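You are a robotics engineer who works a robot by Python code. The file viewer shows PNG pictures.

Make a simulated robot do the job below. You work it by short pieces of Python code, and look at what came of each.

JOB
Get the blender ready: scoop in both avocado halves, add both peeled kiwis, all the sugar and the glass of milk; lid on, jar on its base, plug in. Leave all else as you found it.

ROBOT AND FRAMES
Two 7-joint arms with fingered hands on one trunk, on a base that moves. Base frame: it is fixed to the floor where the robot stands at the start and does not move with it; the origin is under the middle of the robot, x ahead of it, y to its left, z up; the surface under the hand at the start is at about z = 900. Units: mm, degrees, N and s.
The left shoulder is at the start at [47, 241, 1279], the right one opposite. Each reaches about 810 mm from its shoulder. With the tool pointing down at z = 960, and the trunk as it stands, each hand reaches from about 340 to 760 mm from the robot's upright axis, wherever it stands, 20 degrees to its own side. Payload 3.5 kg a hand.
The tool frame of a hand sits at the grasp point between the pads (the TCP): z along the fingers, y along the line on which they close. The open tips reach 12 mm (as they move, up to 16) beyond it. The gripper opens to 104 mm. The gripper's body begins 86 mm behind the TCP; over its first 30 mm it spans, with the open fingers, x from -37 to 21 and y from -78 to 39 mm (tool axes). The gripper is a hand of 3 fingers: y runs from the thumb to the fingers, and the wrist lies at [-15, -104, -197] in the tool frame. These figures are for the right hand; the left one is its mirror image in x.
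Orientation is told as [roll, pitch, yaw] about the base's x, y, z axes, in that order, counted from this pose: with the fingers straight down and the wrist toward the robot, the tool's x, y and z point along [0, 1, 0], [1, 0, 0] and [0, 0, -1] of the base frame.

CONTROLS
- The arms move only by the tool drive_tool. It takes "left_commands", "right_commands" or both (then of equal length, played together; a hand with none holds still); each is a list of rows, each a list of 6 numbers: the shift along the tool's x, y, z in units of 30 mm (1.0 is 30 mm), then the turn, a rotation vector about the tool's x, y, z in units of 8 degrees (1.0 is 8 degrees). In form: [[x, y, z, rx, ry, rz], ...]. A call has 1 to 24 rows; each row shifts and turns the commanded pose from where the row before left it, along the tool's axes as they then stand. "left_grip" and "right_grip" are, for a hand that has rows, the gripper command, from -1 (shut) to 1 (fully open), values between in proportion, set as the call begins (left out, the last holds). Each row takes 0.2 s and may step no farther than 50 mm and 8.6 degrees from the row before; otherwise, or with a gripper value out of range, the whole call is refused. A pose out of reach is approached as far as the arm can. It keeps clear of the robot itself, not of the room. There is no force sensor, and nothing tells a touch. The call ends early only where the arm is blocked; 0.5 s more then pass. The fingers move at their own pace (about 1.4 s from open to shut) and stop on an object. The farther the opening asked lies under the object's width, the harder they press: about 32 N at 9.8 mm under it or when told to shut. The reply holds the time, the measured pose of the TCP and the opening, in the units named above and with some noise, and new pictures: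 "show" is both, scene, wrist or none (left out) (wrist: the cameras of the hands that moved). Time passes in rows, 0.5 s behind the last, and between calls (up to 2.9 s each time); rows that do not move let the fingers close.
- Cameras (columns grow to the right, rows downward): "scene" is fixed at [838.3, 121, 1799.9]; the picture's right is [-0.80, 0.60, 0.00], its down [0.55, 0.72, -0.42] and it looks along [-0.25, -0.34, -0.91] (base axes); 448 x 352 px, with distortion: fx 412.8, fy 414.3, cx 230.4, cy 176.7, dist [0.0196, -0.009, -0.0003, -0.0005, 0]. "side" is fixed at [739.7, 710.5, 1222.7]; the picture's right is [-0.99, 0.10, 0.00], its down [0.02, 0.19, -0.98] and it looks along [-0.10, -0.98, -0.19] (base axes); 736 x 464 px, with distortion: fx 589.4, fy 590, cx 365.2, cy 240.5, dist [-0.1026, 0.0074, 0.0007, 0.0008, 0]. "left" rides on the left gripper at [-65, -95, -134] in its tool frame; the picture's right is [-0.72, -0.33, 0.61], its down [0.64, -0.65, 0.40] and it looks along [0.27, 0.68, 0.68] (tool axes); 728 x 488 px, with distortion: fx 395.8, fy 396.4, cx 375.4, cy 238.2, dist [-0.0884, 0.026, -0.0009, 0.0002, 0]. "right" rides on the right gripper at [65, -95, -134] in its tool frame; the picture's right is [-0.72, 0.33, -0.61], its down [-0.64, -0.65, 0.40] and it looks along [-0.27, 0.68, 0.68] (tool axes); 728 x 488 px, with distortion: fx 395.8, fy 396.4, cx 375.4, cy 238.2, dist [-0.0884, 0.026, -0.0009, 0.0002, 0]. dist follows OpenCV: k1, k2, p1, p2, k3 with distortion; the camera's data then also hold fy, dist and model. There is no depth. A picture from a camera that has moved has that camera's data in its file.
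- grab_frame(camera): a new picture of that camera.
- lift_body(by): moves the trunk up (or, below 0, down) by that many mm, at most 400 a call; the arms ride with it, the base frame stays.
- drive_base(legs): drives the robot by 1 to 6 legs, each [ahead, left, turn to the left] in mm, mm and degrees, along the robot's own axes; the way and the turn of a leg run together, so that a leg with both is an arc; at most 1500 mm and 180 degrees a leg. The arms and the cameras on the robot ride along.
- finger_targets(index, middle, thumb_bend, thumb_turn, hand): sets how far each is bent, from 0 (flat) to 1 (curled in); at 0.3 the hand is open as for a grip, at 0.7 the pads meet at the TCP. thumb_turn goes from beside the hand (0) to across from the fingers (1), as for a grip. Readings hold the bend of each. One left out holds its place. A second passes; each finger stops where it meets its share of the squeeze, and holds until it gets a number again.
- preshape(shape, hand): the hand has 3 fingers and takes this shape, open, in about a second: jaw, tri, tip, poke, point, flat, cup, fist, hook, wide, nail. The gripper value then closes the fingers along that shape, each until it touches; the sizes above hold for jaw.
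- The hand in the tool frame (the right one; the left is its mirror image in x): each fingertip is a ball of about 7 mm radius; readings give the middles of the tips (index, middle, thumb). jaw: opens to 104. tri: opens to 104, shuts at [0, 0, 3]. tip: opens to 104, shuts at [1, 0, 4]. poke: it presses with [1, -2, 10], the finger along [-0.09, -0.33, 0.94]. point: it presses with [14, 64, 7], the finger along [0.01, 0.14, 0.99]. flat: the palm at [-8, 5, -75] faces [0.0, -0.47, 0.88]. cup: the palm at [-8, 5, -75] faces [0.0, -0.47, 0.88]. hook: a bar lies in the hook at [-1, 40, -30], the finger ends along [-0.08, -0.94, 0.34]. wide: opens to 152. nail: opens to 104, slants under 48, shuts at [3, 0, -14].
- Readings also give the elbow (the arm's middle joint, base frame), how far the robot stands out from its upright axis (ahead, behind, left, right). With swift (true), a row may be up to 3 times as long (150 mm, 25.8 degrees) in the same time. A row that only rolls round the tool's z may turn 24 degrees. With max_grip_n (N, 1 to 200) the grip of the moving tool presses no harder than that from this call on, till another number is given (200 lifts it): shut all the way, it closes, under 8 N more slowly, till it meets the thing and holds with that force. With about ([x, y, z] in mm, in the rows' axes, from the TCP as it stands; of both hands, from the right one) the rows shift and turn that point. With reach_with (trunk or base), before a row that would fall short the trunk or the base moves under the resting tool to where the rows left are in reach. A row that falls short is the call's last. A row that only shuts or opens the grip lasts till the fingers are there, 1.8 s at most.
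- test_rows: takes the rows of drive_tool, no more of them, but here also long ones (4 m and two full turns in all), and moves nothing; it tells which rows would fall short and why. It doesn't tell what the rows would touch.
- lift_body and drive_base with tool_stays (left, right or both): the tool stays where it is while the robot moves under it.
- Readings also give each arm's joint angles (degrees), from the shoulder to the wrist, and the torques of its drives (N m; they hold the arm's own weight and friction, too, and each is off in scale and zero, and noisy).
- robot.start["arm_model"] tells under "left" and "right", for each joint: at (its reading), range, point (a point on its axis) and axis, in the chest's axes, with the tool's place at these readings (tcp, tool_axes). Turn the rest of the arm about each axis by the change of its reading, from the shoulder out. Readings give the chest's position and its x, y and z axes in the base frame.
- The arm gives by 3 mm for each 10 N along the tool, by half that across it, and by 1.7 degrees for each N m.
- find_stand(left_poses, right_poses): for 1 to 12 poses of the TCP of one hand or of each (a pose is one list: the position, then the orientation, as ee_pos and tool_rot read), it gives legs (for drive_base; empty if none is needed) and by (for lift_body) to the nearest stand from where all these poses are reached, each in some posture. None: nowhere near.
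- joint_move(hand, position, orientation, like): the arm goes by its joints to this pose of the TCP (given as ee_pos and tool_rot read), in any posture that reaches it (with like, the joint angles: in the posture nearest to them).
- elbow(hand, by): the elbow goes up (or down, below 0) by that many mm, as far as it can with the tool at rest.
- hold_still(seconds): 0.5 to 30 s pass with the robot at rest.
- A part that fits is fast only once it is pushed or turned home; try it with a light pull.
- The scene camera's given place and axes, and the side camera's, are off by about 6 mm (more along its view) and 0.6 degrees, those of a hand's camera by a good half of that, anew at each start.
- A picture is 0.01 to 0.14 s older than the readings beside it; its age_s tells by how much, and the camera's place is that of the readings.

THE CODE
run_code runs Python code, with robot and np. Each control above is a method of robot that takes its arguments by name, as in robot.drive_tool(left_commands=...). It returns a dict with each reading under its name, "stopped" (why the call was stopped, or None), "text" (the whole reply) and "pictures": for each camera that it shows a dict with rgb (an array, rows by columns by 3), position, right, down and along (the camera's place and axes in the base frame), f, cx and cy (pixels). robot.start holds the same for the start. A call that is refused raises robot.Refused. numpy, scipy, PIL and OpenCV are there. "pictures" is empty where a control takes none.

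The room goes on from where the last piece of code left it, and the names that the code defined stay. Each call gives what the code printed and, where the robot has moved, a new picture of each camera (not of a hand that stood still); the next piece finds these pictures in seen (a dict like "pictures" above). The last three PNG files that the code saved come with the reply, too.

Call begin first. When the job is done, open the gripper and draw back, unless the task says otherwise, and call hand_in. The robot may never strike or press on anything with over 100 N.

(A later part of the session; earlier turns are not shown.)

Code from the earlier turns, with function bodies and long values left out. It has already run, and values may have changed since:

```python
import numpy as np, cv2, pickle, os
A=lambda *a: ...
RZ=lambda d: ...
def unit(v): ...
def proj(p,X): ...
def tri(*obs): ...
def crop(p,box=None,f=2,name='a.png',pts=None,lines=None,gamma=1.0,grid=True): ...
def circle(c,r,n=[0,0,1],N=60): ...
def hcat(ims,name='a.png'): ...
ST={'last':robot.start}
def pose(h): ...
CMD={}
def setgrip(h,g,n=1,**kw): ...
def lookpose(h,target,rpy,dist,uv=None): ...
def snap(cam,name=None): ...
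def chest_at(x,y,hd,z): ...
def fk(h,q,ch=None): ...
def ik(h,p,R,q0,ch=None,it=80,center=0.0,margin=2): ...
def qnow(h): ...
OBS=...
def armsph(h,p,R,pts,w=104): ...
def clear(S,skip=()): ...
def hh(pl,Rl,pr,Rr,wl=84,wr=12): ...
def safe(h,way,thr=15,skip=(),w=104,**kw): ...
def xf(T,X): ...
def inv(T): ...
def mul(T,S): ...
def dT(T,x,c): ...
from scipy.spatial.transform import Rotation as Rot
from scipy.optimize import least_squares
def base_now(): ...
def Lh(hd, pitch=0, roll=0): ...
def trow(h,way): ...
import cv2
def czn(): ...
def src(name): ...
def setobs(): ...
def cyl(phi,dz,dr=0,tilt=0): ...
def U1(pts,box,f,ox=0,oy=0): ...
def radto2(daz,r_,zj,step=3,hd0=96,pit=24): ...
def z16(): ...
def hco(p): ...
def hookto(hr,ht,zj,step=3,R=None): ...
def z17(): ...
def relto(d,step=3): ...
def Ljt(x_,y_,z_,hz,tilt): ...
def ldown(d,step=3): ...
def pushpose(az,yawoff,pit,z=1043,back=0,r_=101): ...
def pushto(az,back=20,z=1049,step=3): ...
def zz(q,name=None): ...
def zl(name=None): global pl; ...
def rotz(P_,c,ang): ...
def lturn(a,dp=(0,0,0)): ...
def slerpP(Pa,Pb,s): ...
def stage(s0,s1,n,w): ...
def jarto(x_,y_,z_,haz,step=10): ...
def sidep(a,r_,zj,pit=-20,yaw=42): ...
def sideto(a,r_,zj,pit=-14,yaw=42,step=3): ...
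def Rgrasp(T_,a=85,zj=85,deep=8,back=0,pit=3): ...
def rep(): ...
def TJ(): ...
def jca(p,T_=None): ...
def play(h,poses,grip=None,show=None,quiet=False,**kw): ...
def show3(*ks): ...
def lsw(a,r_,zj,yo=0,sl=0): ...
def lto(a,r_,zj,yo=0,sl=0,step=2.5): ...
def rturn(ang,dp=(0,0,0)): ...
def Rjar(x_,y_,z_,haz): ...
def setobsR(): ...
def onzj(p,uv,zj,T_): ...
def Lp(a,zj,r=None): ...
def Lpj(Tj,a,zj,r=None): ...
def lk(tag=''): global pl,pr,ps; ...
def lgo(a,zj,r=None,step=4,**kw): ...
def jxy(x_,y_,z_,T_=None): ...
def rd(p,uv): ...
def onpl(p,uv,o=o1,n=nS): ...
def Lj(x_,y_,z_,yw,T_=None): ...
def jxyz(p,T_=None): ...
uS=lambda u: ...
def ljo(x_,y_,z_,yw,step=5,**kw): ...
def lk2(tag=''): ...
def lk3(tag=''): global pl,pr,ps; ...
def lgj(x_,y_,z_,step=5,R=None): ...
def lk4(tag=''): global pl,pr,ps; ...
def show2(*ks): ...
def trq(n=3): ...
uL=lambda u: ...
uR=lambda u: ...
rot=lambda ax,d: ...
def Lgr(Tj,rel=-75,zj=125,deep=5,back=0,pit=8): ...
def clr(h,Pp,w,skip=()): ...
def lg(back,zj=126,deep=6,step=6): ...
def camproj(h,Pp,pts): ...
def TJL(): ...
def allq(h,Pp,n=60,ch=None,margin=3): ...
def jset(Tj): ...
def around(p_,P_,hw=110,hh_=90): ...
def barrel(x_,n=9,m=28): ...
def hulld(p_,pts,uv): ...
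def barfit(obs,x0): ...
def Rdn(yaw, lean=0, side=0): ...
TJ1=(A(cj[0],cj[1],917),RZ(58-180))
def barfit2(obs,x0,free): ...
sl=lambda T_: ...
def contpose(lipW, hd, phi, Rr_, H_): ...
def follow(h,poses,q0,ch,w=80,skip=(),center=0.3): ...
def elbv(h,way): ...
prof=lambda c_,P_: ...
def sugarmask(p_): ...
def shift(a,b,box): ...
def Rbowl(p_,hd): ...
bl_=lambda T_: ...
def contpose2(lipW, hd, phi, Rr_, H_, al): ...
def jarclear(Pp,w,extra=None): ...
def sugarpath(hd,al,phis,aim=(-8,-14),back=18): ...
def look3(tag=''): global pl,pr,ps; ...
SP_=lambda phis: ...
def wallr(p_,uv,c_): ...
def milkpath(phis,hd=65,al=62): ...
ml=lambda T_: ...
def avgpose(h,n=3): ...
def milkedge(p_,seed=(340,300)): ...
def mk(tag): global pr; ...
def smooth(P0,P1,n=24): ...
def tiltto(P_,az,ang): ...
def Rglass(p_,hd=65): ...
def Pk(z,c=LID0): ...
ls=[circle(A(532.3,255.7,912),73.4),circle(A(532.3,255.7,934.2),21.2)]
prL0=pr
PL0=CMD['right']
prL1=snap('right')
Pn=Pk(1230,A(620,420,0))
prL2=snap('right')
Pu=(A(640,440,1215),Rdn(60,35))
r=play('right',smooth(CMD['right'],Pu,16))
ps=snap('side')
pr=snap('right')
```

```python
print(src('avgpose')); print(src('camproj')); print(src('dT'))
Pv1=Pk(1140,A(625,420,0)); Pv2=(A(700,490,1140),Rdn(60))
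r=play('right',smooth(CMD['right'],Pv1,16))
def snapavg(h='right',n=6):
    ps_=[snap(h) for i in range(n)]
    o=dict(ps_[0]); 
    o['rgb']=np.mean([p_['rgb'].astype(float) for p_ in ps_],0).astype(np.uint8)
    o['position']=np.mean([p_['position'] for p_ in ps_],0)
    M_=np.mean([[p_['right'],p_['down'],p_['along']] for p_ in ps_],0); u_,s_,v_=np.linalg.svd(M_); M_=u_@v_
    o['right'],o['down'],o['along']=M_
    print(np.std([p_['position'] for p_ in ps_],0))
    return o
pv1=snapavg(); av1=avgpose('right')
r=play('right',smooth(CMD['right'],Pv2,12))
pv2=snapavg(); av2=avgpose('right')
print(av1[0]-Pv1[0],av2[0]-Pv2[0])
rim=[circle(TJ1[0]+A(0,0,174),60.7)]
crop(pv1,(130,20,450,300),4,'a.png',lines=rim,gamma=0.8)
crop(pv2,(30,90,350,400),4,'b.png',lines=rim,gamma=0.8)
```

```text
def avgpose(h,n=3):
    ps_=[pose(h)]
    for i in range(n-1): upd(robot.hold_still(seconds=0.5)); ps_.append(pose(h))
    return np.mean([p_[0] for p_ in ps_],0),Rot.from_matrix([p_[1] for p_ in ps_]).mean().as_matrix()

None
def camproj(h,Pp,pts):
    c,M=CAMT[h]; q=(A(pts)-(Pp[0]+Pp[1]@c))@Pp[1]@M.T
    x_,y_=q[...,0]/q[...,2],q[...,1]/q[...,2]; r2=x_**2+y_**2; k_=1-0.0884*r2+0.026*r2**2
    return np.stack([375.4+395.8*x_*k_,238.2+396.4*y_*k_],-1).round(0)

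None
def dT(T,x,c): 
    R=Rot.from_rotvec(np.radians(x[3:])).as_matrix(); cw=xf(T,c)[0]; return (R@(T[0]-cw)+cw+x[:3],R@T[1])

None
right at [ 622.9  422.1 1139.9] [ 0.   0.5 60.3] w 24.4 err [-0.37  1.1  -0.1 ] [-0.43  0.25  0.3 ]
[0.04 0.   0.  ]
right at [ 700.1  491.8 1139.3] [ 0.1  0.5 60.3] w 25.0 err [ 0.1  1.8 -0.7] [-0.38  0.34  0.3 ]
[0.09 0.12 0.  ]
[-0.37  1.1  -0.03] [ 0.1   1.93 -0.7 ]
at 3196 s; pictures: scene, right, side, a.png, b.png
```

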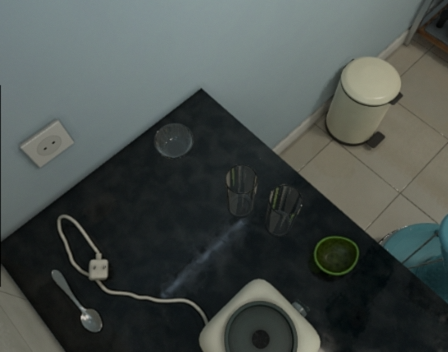

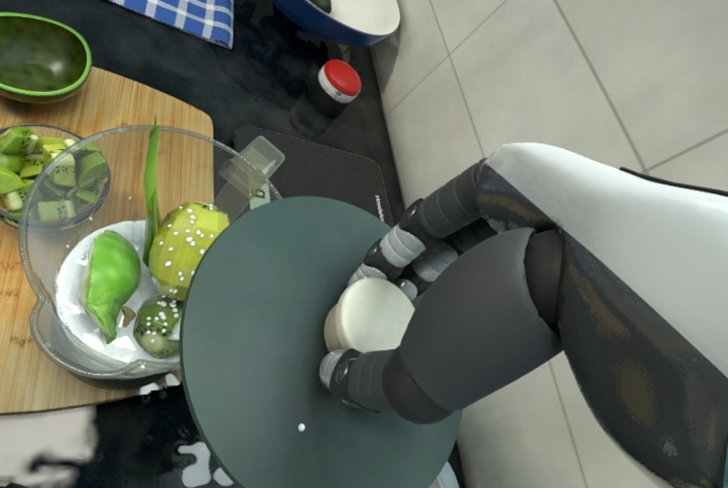

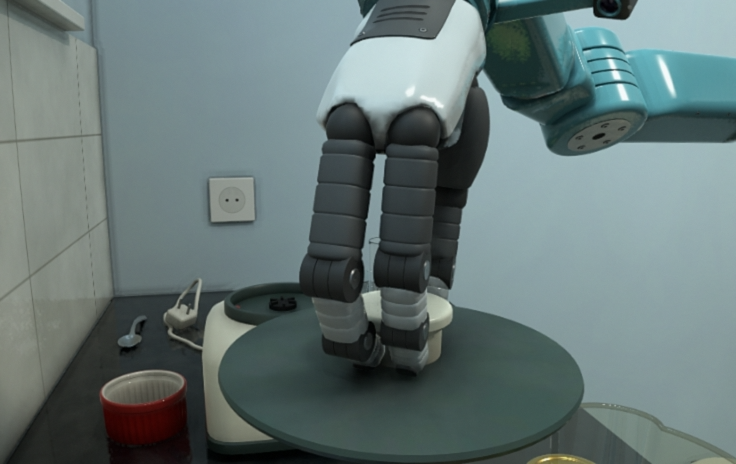

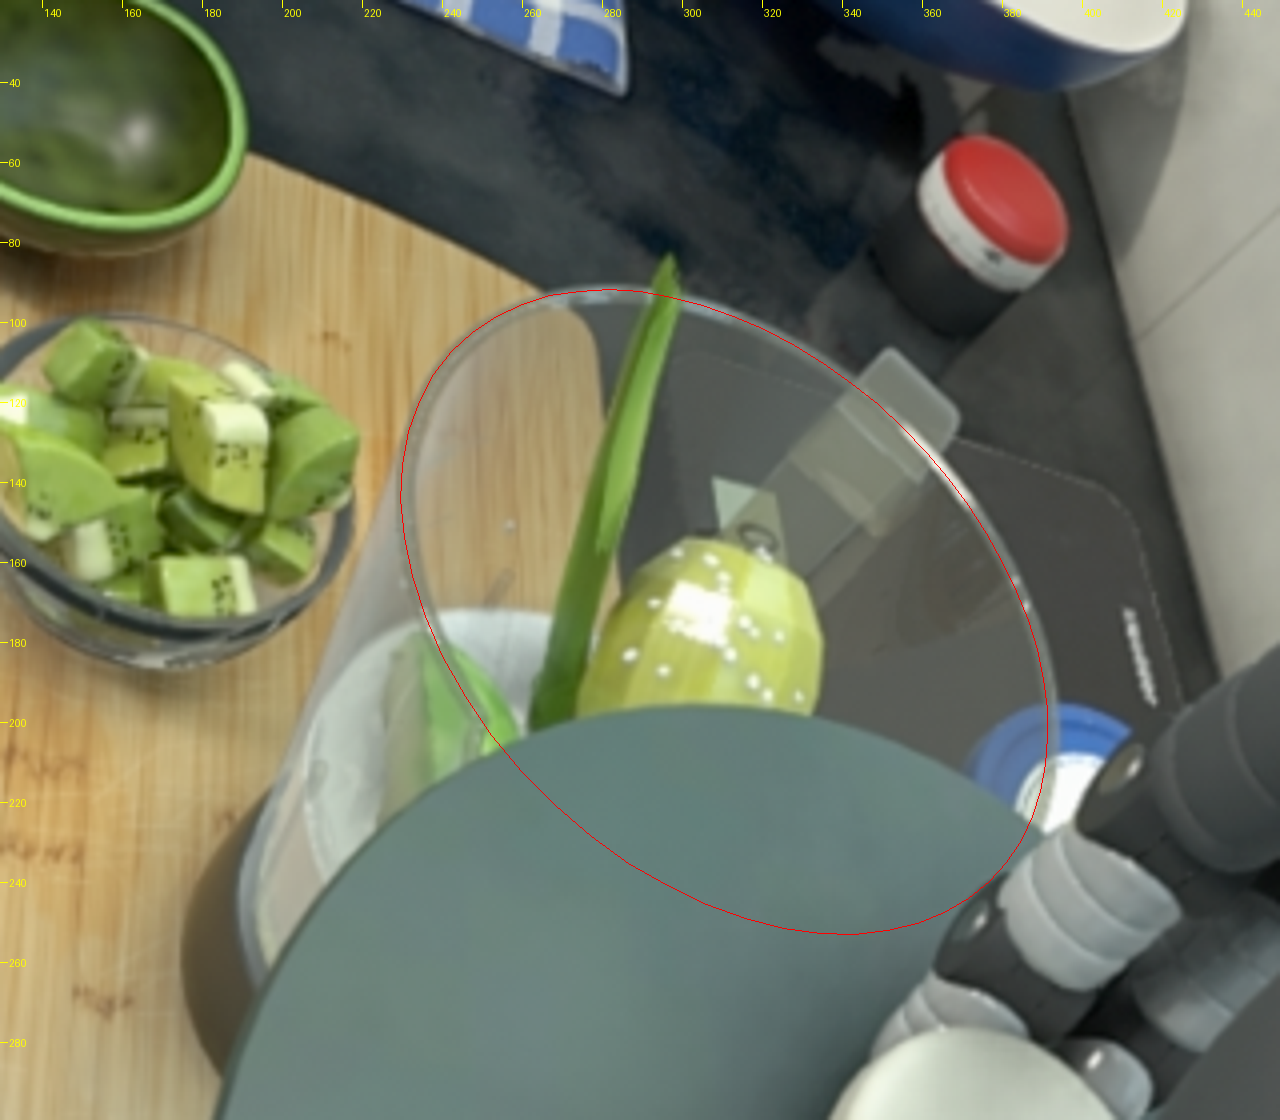

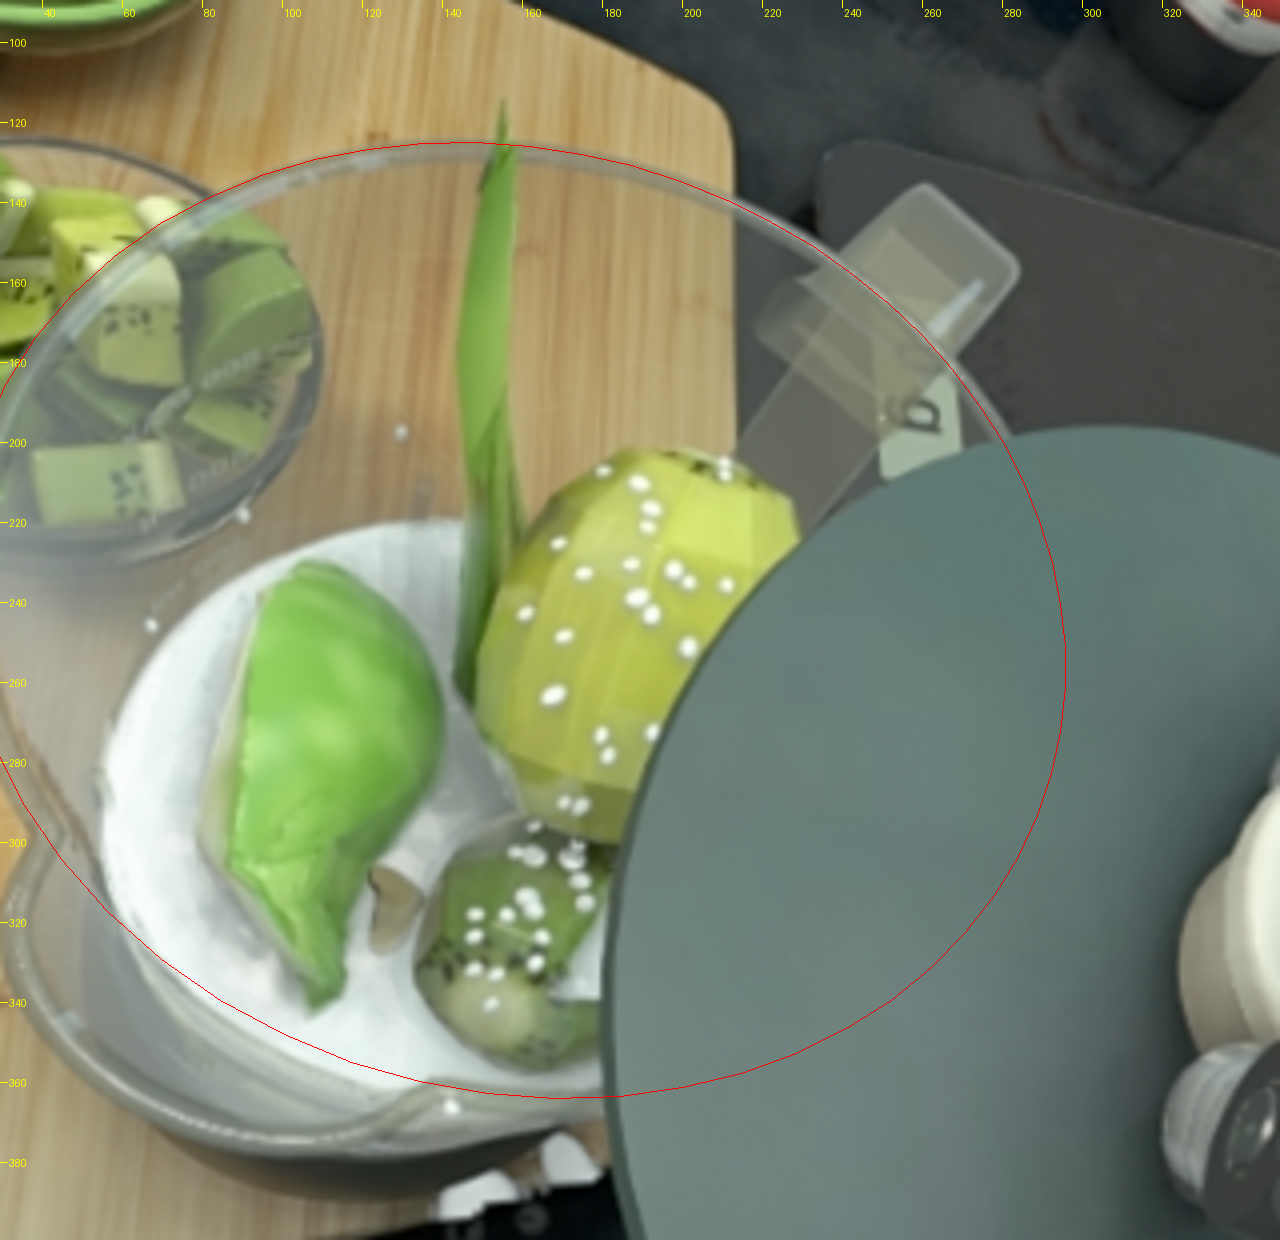

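```python
def edgefit(pic,pts3,rng=5,pol=0):
    # snap projected model points to the strongest colour edge along the normal
    uv=proj(pic,pts3); im=cv2.GaussianBlur(pic['rgb'].astype(np.float32),(0,0),0.6); out=[]
    for i in range(len(uv)-1):
        t=unit(uv[i+1]-uv[i]); n=A(t[1],-t[0]); s=np.arange(-rng,rng+.01,0.25)
        q=uv[i]+s[:,None]*n
        if np.any(~np.isfinite(q)) or q.min()<1 or q[:,0].max()>im.shape[1]-2 or q[:,1].max()>im.shape[0]-2: out.append((np.nan,np.nan,0,0)); continue
        v=cv2.remap(im,q[:,0].astype(np.float32)[None],q[:,1].astype(np.float32)[None],cv2.INTER_LINEAR)[0]
        g=np.linalg.norm(v[4:]-v[:-4],axis=1); j=np.argmax(g); out.append((*q[j+2],g[j],s[j+2]))
    return np.array(out)
LinR=mul(inv(PL0),(A(532.3,255.7,900),np.eye(3)))
def lidlines(Tl): return [xf(Tl,circle(A(0,0,12),73.4)),xf(Tl,circle(A(0,0,8.5),73.4)),xf(Tl,circle(A(0,0,34.2),21.2)),xf(Tl,circle(A(0,0,0),57))]
ps=snap('side')
Tl=mul(CMD['right'],LinR); print(Tl[0])
crop(pv2,(160,170,490,488),4,'a.png',gamma=0.8,lines=lidlines(mul(av2,LinR))[:3:2])
crop(ps,(200,260,620,464),3.5,'b.png',gamma=0.7,lines=lidlines(Tl)[:3:2])
```

```text
[ 701.73  489.   1115.  ]
at 3199 s; pictures: a.png, b.png
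```

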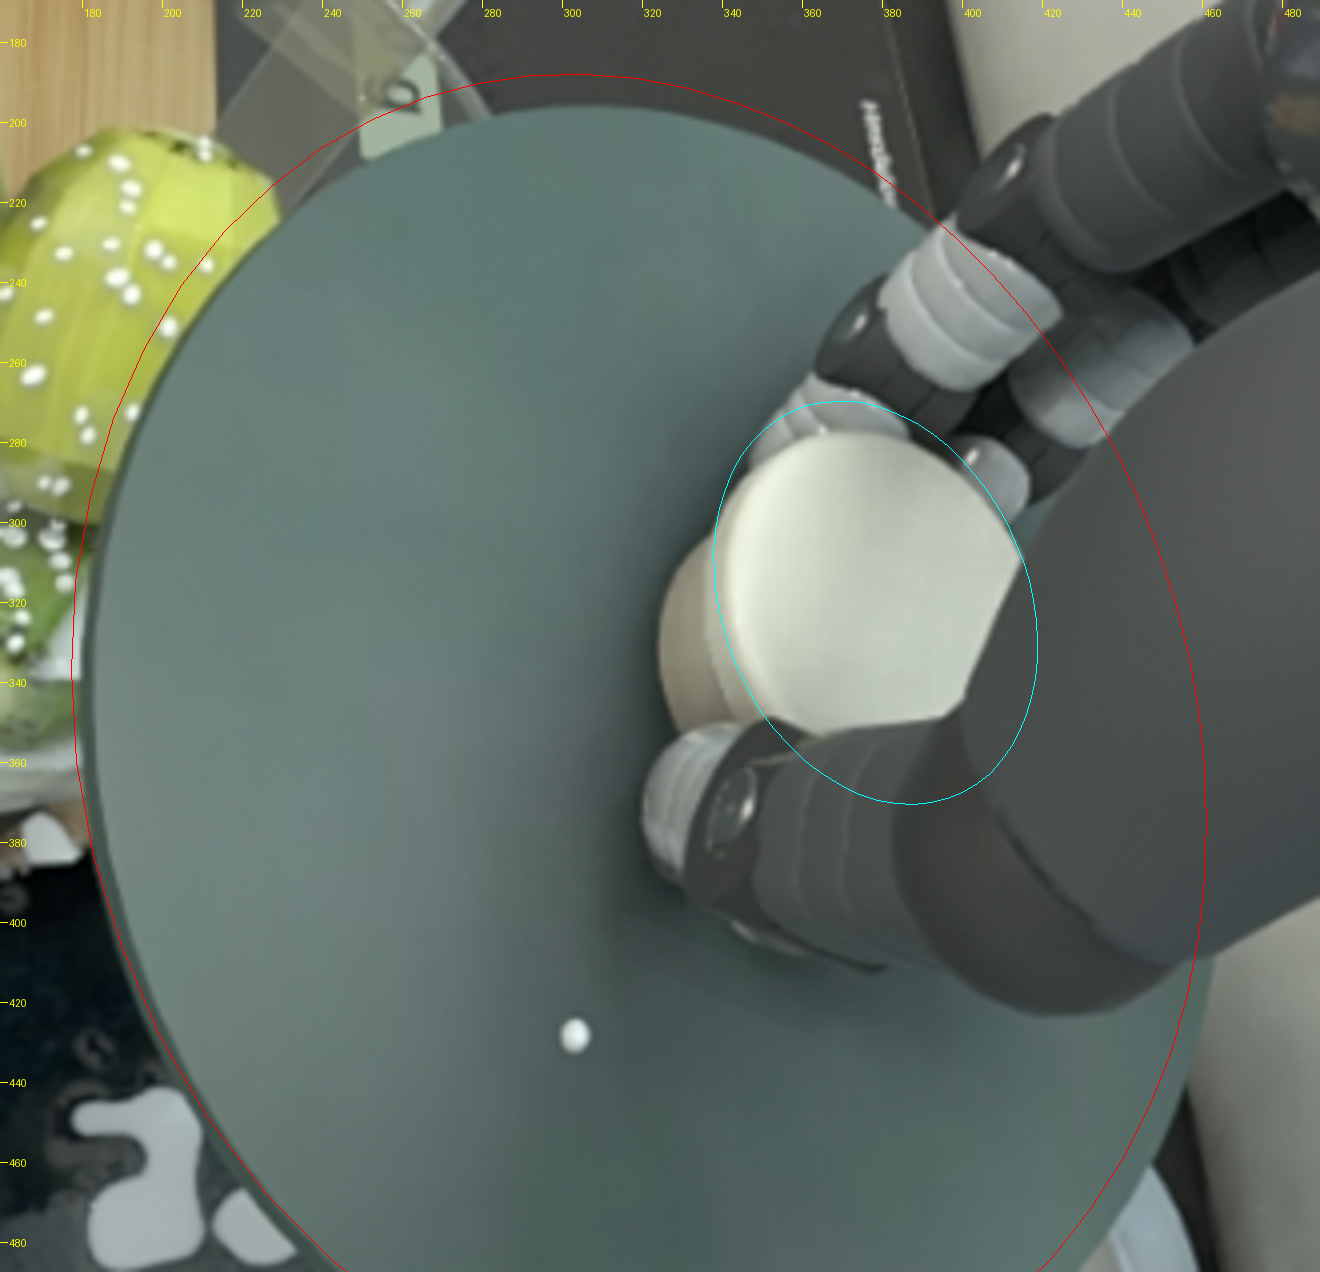

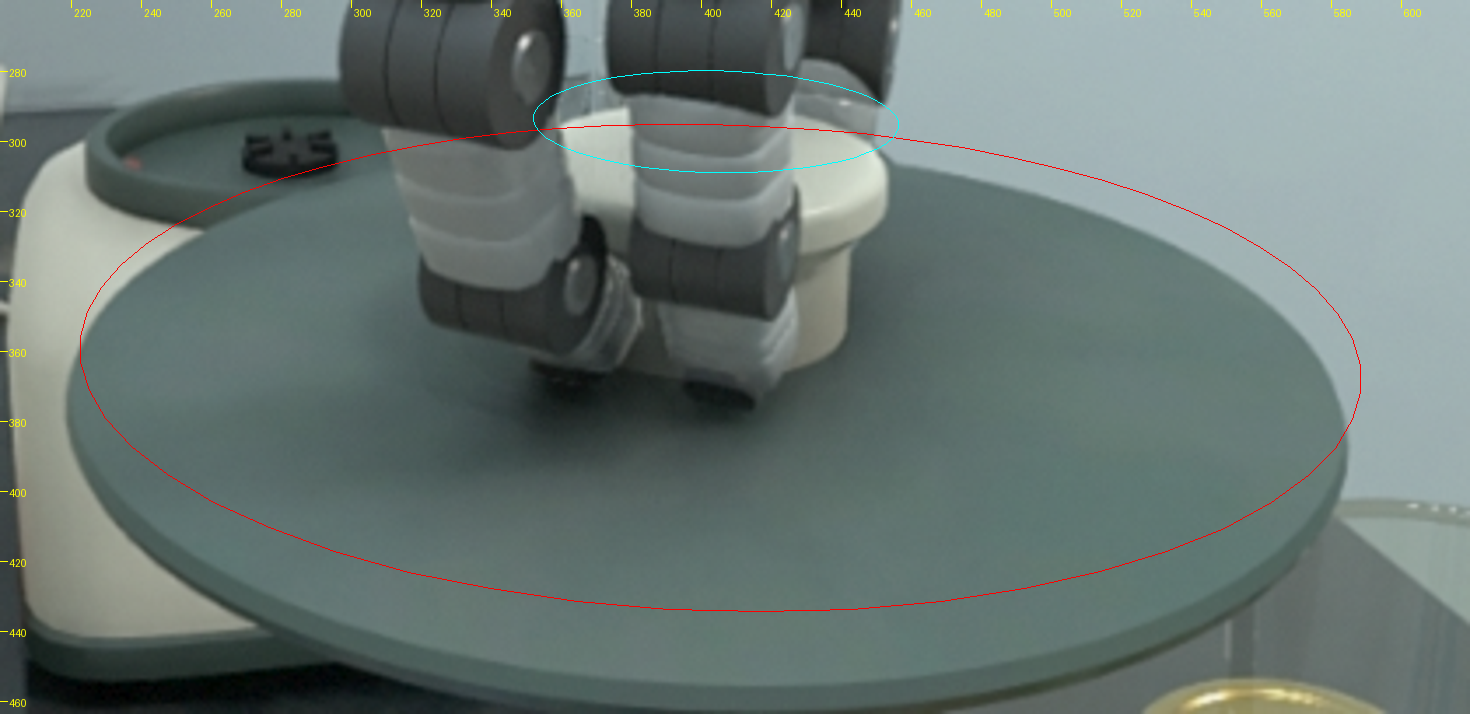

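```python
print(src('curvefit')); print(src('d2curve'))
bx=(160,170,490,488)
e1=U1([(600,104),(490,115),(365,160),(280,222),(205,315),(140,440),(103,570),(94,700),(108,860),(160,1020),(250,1170),(340,1265),(750,128),(870,182),(930,228),(1212,970),(1188,1085),(1150,1170),(1085,1262)],bx,4)
e2=U1([(855,430),(790,450),(745,500),(727,580),(745,660),(790,720),(940,455),(1015,545)],bx,4)
def res_c(pic,uvs,pts):
    Cc=proj(pic,pts); o=[]
    for u in uvs:
        dd=np.linalg.norm(Cc-u,axis=1); i=min(np.nanargmin(dd),len(Cc)-2); t=unit(Cc[i+1]-Cc[i]); w_=u-Cc[i]; o.append(t[0]*w_[1]-t[1]*w_[0])
    return np.array(o)
def fitlid(pic,e1,T0,rr=73.4,free=(1,1,1,1,1),pri=0.0):
    free=np.array(free,bool)
    def mkT(y):
        x_=np.zeros(6); x_[:5][free]=y; return dT(T0,x_,A(0,0,12))
    f=lambda y: np.r_[res_c(pic,e1,xf(mkT(y),circle(A(0,0,12),rr,N=721))),pri*y]
    s=least_squares(f,np.zeros(free.sum())+1e-3,diff_step=None,x_scale=1.0,method='lm'); print('fit',s.x.round(2),'rms',np.sqrt(np.mean(s.fun**2)).round(2)); return mkT(s.x)
T0_=mul(av2,LinR)
for rr in (72.4,73.4,74.4):
    Ta=fitlid(pv2,e1,T0_,rr); Tb_=fitlid(pv2,e1,T0_,rr,free=(1,1,1,0,0))
# reference: lid on the counter
bx0=(140,150,520,488)
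e0=U1([(575,153),(450,172),(330,235),(230,345),(170,480),(145,660),(160,820),(215,985),(300,1115),(720,178),(830,235),(880,268),(1121,915),(1100,1010),(1060,1090),(1000,1170)],bx0,3.5)
T00=(A(532.3,255.7,900),np.eye(3))
for rr in (72.4,73.4,74.4):
    fitlid(prL0,e0,T00,rr); fitlid(prL0,e0,T00,rr,free=(1,1,1,0,0))
bs=(200,260,620,464)
es=U1([(68,400),(100,310),(200,232),(290,195),(900,163),(1100,212),(1250,295),(1330,385),(1340,460),(1280,550),(1150,625),(950,675),(760,686),(550,672),(350,620),(200,555),(100,470)],bs,3.5)
Ts=fitlid(ps,es,T0_,73.4)
```

```text
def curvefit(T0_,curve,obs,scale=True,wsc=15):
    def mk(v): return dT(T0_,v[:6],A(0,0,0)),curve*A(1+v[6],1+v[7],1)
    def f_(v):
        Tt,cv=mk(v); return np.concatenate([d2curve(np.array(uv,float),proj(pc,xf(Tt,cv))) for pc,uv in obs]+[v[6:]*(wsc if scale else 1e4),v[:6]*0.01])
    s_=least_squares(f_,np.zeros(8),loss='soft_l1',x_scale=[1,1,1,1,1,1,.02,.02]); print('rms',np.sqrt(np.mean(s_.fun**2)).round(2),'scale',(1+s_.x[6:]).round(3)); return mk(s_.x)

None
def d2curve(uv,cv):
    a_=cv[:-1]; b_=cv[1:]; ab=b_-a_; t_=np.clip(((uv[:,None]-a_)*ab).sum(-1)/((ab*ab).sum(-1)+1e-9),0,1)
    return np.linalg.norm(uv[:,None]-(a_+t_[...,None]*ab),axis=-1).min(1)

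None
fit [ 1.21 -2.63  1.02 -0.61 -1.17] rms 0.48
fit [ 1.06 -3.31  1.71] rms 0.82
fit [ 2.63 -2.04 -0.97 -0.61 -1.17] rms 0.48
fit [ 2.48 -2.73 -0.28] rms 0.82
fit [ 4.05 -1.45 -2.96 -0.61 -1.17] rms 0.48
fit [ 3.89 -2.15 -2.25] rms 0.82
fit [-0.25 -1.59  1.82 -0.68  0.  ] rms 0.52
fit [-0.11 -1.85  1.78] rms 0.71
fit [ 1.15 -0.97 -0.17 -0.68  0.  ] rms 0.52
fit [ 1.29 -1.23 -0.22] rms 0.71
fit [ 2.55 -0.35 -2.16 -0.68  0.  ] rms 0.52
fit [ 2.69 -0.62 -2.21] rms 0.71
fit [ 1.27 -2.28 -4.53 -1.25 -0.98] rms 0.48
at 3199 s; pictures: none, as the robot has not moved
```

```python
tt=tri((pv1,U1([(670,253)],(130,20,450,300),4)[0]),(pv2,U1([(503,97)],(30,90,350,400),4)[0])); print(tt, tt[0]-TJ1[0])
Ta=fitlid(pv2,e1,T0_,73.4); Ta=dT(Ta,A(0,0,0,0.45,0.1,0),A(0,0,12))
# lid in the commanded frame: true hand = command + (-0.3,1.4,0)
Tact=(Ta[0]-(av2[0]-Pv2[0])+A(-0.3,1.4,0),Ta[1]); LinC=mul(inv(Pv2),Tact); print(Tact[0],Rot.from_matrix(Tact[1]).as_rotvec(degrees=True))
JC=A(631.8,538.3,1091)
def Plid(dx=0,dy=0,dz=0,tilt=0,az=113):
    # ring-bottom centre relative to the rim centre; tilt lowers the side toward az
    return mul((JC+A(dx,dy,dz),rot(RZ(az+90)@A(1,0,0),tilt)),inv(LinC))
ut=unit(A(*(tt[0]-JC)[:2],0)); azt=np.degrees(np.arctan2(ut[1],ut[0])); print(azt)
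way=[Plid(*(ut*20)[:2],28)]
print(trow('right',way)[:100], hh(*CMD['left'],*way[0],104,30))
r=play('right',smooth(CMD['right'],way[0],14))
pl=snap('left'); ps=snap('side')
crop(pl,(430,130,700,330),5,'a.png',gamma=0.8)
```

```text
(array([ 606.82,  594.93, 1100.17]), [0.3, 0.3]) [-24.11  56.39 183.17]
fit [ 2.63 -2.04 -0.97 -0.61 -1.17] rms 0.48
[ 704.17  488.15 1114.03] [-0.58 -0.79  0.29]
113.80780153240823
every row is in reach
right fingertips at the last pose, as now bent (base frame): [[622.0, 578.0, 1 (146, 'hand8', 'hand8')
right at [ 620.3  560.2 1144.6] [ 0.9  0.3 59.8] w 24.9 err [ 0.38  2.   -0.44] [-0.39  0.14  0.09]
at 3206 s; pictures: scene, right, side, a.png
```

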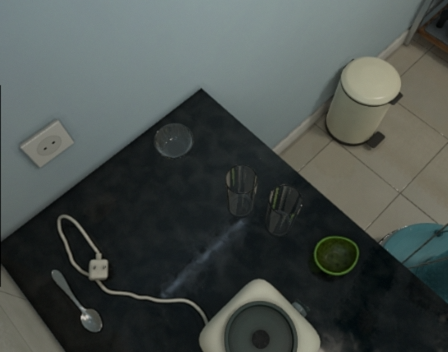

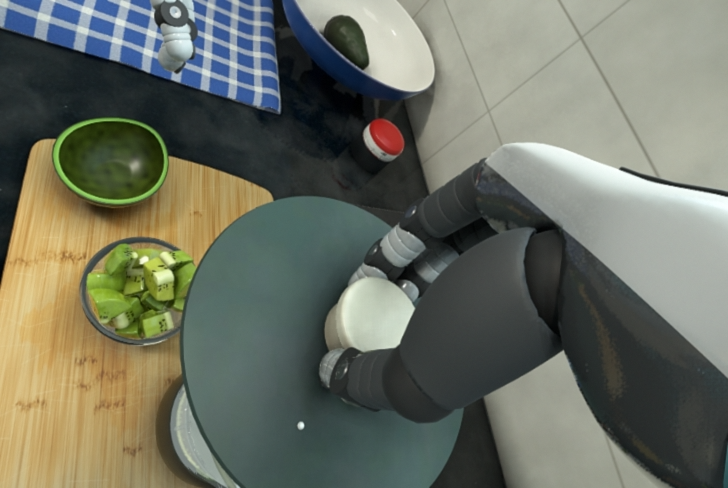

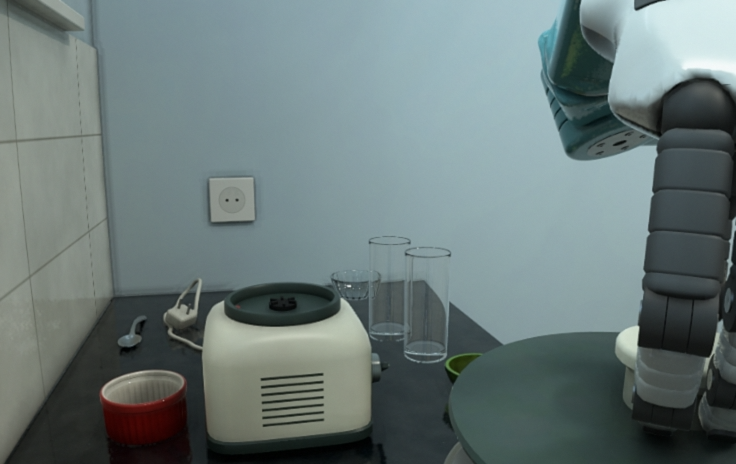

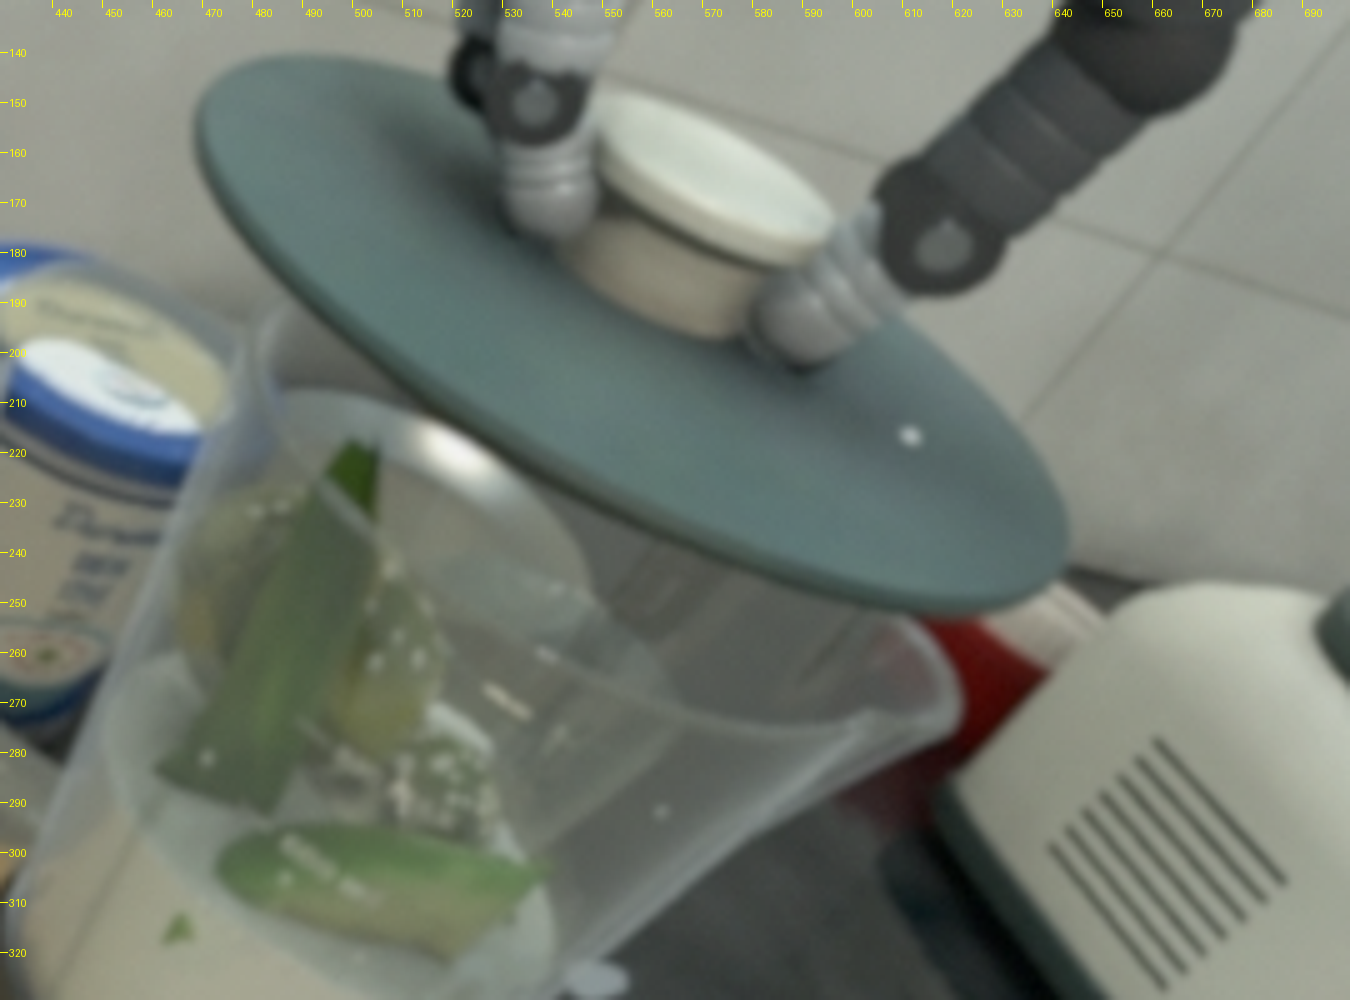

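```python
print(src('Lh'))
tg=A(618,570,1088); res=[]
ch=chest_at(*base_now(),czn())
import itertools
for hd,pit,rol in itertools.product(range(-120,30,15),(-15,0,15,30),(-45,-30,-15,0,15,30,45,60)):
    R_=Lh(hd,pit,rol)
    for uv in ((515,200),(560,120),(400,120),(600,280),(300,80)):
        for d_ in (200,240):
            Pl=lookpose('left',tg,R_,d_,uv); cam=Pl[0]+R_@A(-65,-95,-134); v=unit(tg-cam); el=np.degrees(np.arcsin(v[2]))
            if not (-1<el<10): continue
            S_=armsph('left',*Pl,None,104); cl=clear(S_); mc=min(v_[0] for v_ in cl.values())
            if mc<25: continue
            if min(np.linalg.norm(c_[:2]-JC[:2])-r_ for c_,r_,n_ in S_)<100: continue
            q_,e_=ik('left',*Pl,qnow('left'),ch,it=60)
            if e_>1: continue
            pts=fk('left',q_,ch)[2]; cl=clear(armsph('left',*Pl,pts,104)); mc=min(v_[0] for v_ in cl.values())
            ahead=(RZ(-base_now()[2])@(pts[5]-A(*base_now()[:2],0)))[0]
            if mc>25: res.append((Pl,(hd,pit,rol),uv,d_,round(np.degrees(np.arctan2(-v[1],-v[0]))%360),round(el),mc,round(ahead),np.round(q_).astype(int).tolist()))
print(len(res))
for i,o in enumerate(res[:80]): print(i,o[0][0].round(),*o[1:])
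```

```text
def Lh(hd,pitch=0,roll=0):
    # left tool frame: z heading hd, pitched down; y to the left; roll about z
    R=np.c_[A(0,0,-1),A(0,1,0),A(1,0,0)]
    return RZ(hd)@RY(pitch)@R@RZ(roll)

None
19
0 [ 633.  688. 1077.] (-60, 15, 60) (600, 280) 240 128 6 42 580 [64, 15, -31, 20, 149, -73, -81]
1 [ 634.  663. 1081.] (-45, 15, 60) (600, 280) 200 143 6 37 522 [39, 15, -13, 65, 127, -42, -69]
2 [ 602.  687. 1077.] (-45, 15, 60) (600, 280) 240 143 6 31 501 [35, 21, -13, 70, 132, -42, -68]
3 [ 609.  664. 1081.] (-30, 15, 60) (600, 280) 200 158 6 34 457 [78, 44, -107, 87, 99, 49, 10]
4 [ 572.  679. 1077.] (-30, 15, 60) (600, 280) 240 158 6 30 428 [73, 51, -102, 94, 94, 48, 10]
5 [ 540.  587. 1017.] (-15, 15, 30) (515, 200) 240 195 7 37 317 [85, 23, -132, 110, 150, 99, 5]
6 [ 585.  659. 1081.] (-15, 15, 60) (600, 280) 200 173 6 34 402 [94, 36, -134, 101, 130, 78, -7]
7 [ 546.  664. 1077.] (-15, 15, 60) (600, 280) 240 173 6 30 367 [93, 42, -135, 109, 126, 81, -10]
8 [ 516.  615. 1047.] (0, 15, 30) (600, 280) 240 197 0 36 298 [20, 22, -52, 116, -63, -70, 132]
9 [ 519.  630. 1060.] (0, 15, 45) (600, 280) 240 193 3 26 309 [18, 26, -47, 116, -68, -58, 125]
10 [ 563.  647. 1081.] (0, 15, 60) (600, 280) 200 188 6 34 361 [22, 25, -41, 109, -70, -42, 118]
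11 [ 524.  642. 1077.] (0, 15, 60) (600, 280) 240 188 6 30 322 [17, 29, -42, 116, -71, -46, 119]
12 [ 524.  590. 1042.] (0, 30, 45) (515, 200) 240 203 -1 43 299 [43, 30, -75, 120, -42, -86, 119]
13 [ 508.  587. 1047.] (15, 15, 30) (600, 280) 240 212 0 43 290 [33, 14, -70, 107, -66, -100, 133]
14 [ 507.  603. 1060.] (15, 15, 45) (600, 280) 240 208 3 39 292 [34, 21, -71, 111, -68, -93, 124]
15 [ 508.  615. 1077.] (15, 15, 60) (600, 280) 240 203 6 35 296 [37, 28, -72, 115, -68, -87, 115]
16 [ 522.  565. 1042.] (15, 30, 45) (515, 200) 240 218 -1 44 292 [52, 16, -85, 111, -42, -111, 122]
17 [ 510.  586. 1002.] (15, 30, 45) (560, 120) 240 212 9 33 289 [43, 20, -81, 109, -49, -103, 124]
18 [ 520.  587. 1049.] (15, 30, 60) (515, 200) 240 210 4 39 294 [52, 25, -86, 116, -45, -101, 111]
at 3206 s; pictures: none, as the robot has not moved
```

```python
PLV=res[2][0]
OBS['lidh']=(624,556,76,1135); OBS.pop('lidd',None); OBS.pop('knob',None)
way=[(A(520,720,1110),Lh(-55,22,30)),PLV]
print(trow('left',way)[:120]); 
safe('left',way,thr=15)
pl=snap('left'); crop(pl,(440,130,728,430),4.5,'a.png',gamma=0.8); print(qnow('left'))
```

```text
every row is in reach
left fingertips at the last pose, as now bent (base frame): [[631.0, 694.0, 1128.0], [641.0, 705.0
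left at [ 602.7  687.1 1076.6] [-62.  -56.6  20.8] w 101.4 err [ 0.62 -0.33 -0.44] [-0.16  0.13 -0.21]
[ 37.1  21.7 -16.2  67.8 136.7 -41.9 -70.9]
at 3211 s; pictures: scene, left, side, a.png
```

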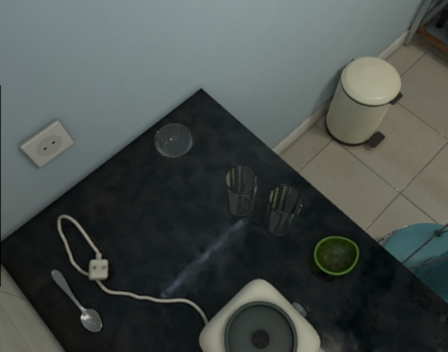

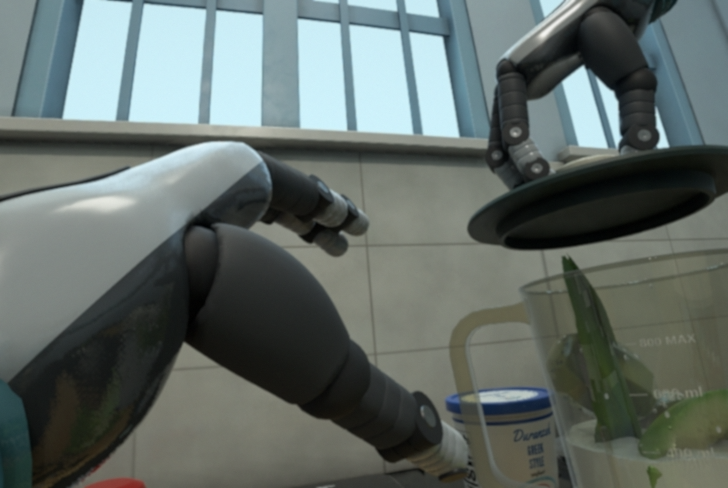

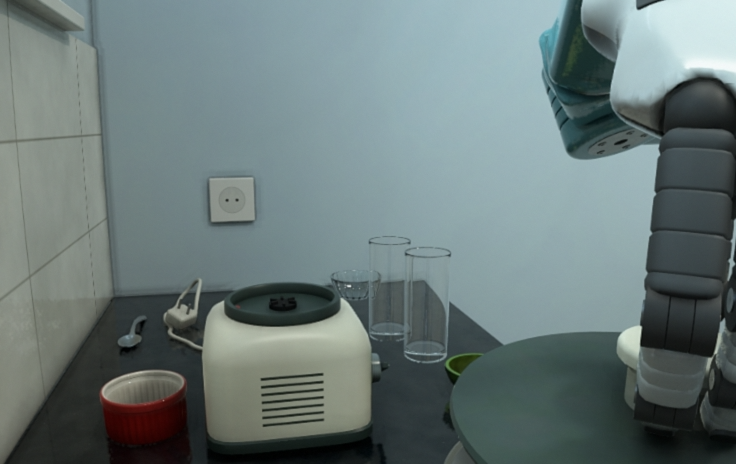

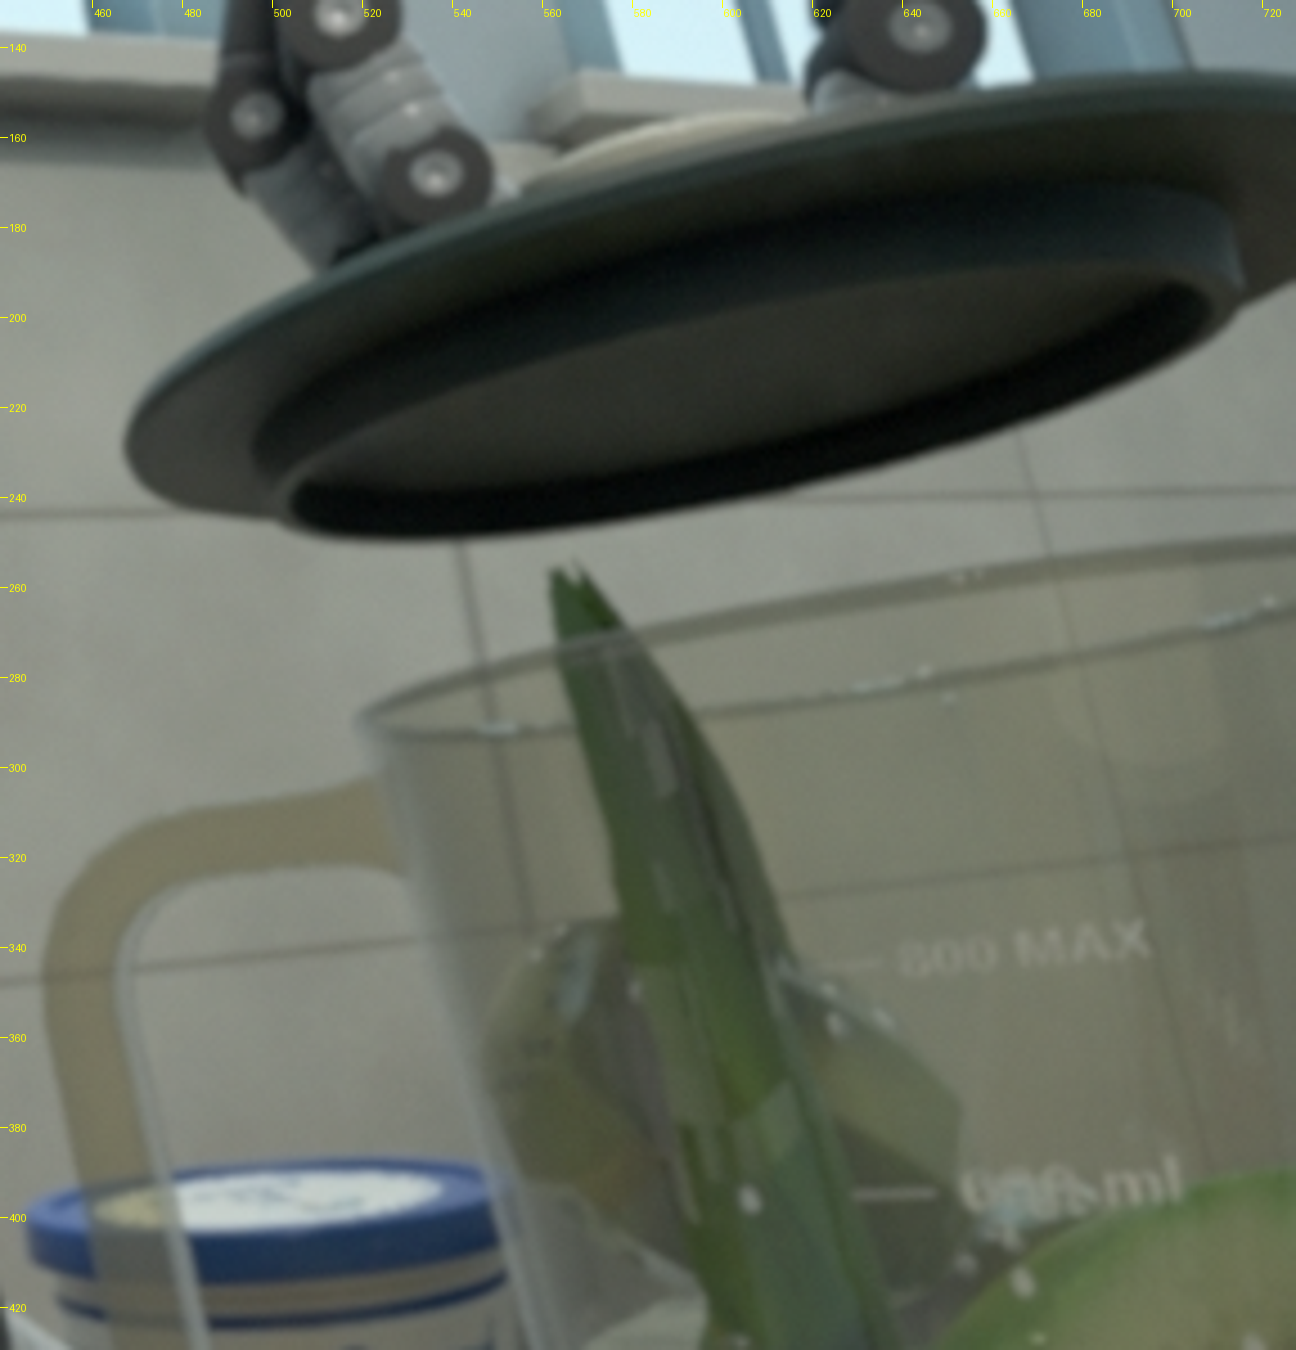

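```python
PLV2=(PLV[0]+A(-32,-14,0),PLV[1])
safe('left',[PLV2],thr=12)
def lk(tag=''):
    global pl
    pl=snap('left'); r=ST['last']; print(tag,r['right_joint torques'],r['right_fingertips'],(pose('right')[0]-CMD['right'][0]).round(1))
    return crop(pl,(430,170,728,380),3.3,None,gamma=0.7,grid=False)
ims=[]
r=play('right',smooth(CMD['right'],Plid(*(ut*20)[:2],12),6),quiet=True); ims.append(lk('12'))
r=play('right',smooth(CMD['right'],Plid(*(ut*20)[:2],4),6),quiet=True); ims.append(lk('4'))
hcat(ims,'a.png')
```

```text
left at [ 569.5  673.4 1076.9] [-61.8 -56.3  20.7] w 101.4 err [-0.58 -0.03 -0.14] [-0.16  0.45 -0.14]
12 [16.06, 0.02, 4.19, 2.27, -0.12, 0.71, 0.08] [[5.4, 17.2, 4.0], [-12.2, 19.2, 3.4], [-0.7, -22.4, 3.6]] [-0.7  3.1 -0.9]
4 [16.17, 0.08, 4.38, 2.07, -0.05, 0.6, 0.06] [[5.4, 17.2, 4.0], [-11.8, 18.8, 4.2], [-0.9, -23.0, 3.0]] [-1.7  2.6 -1.1]
at 3218 s; pictures: scene, right, left, side, a.png
```

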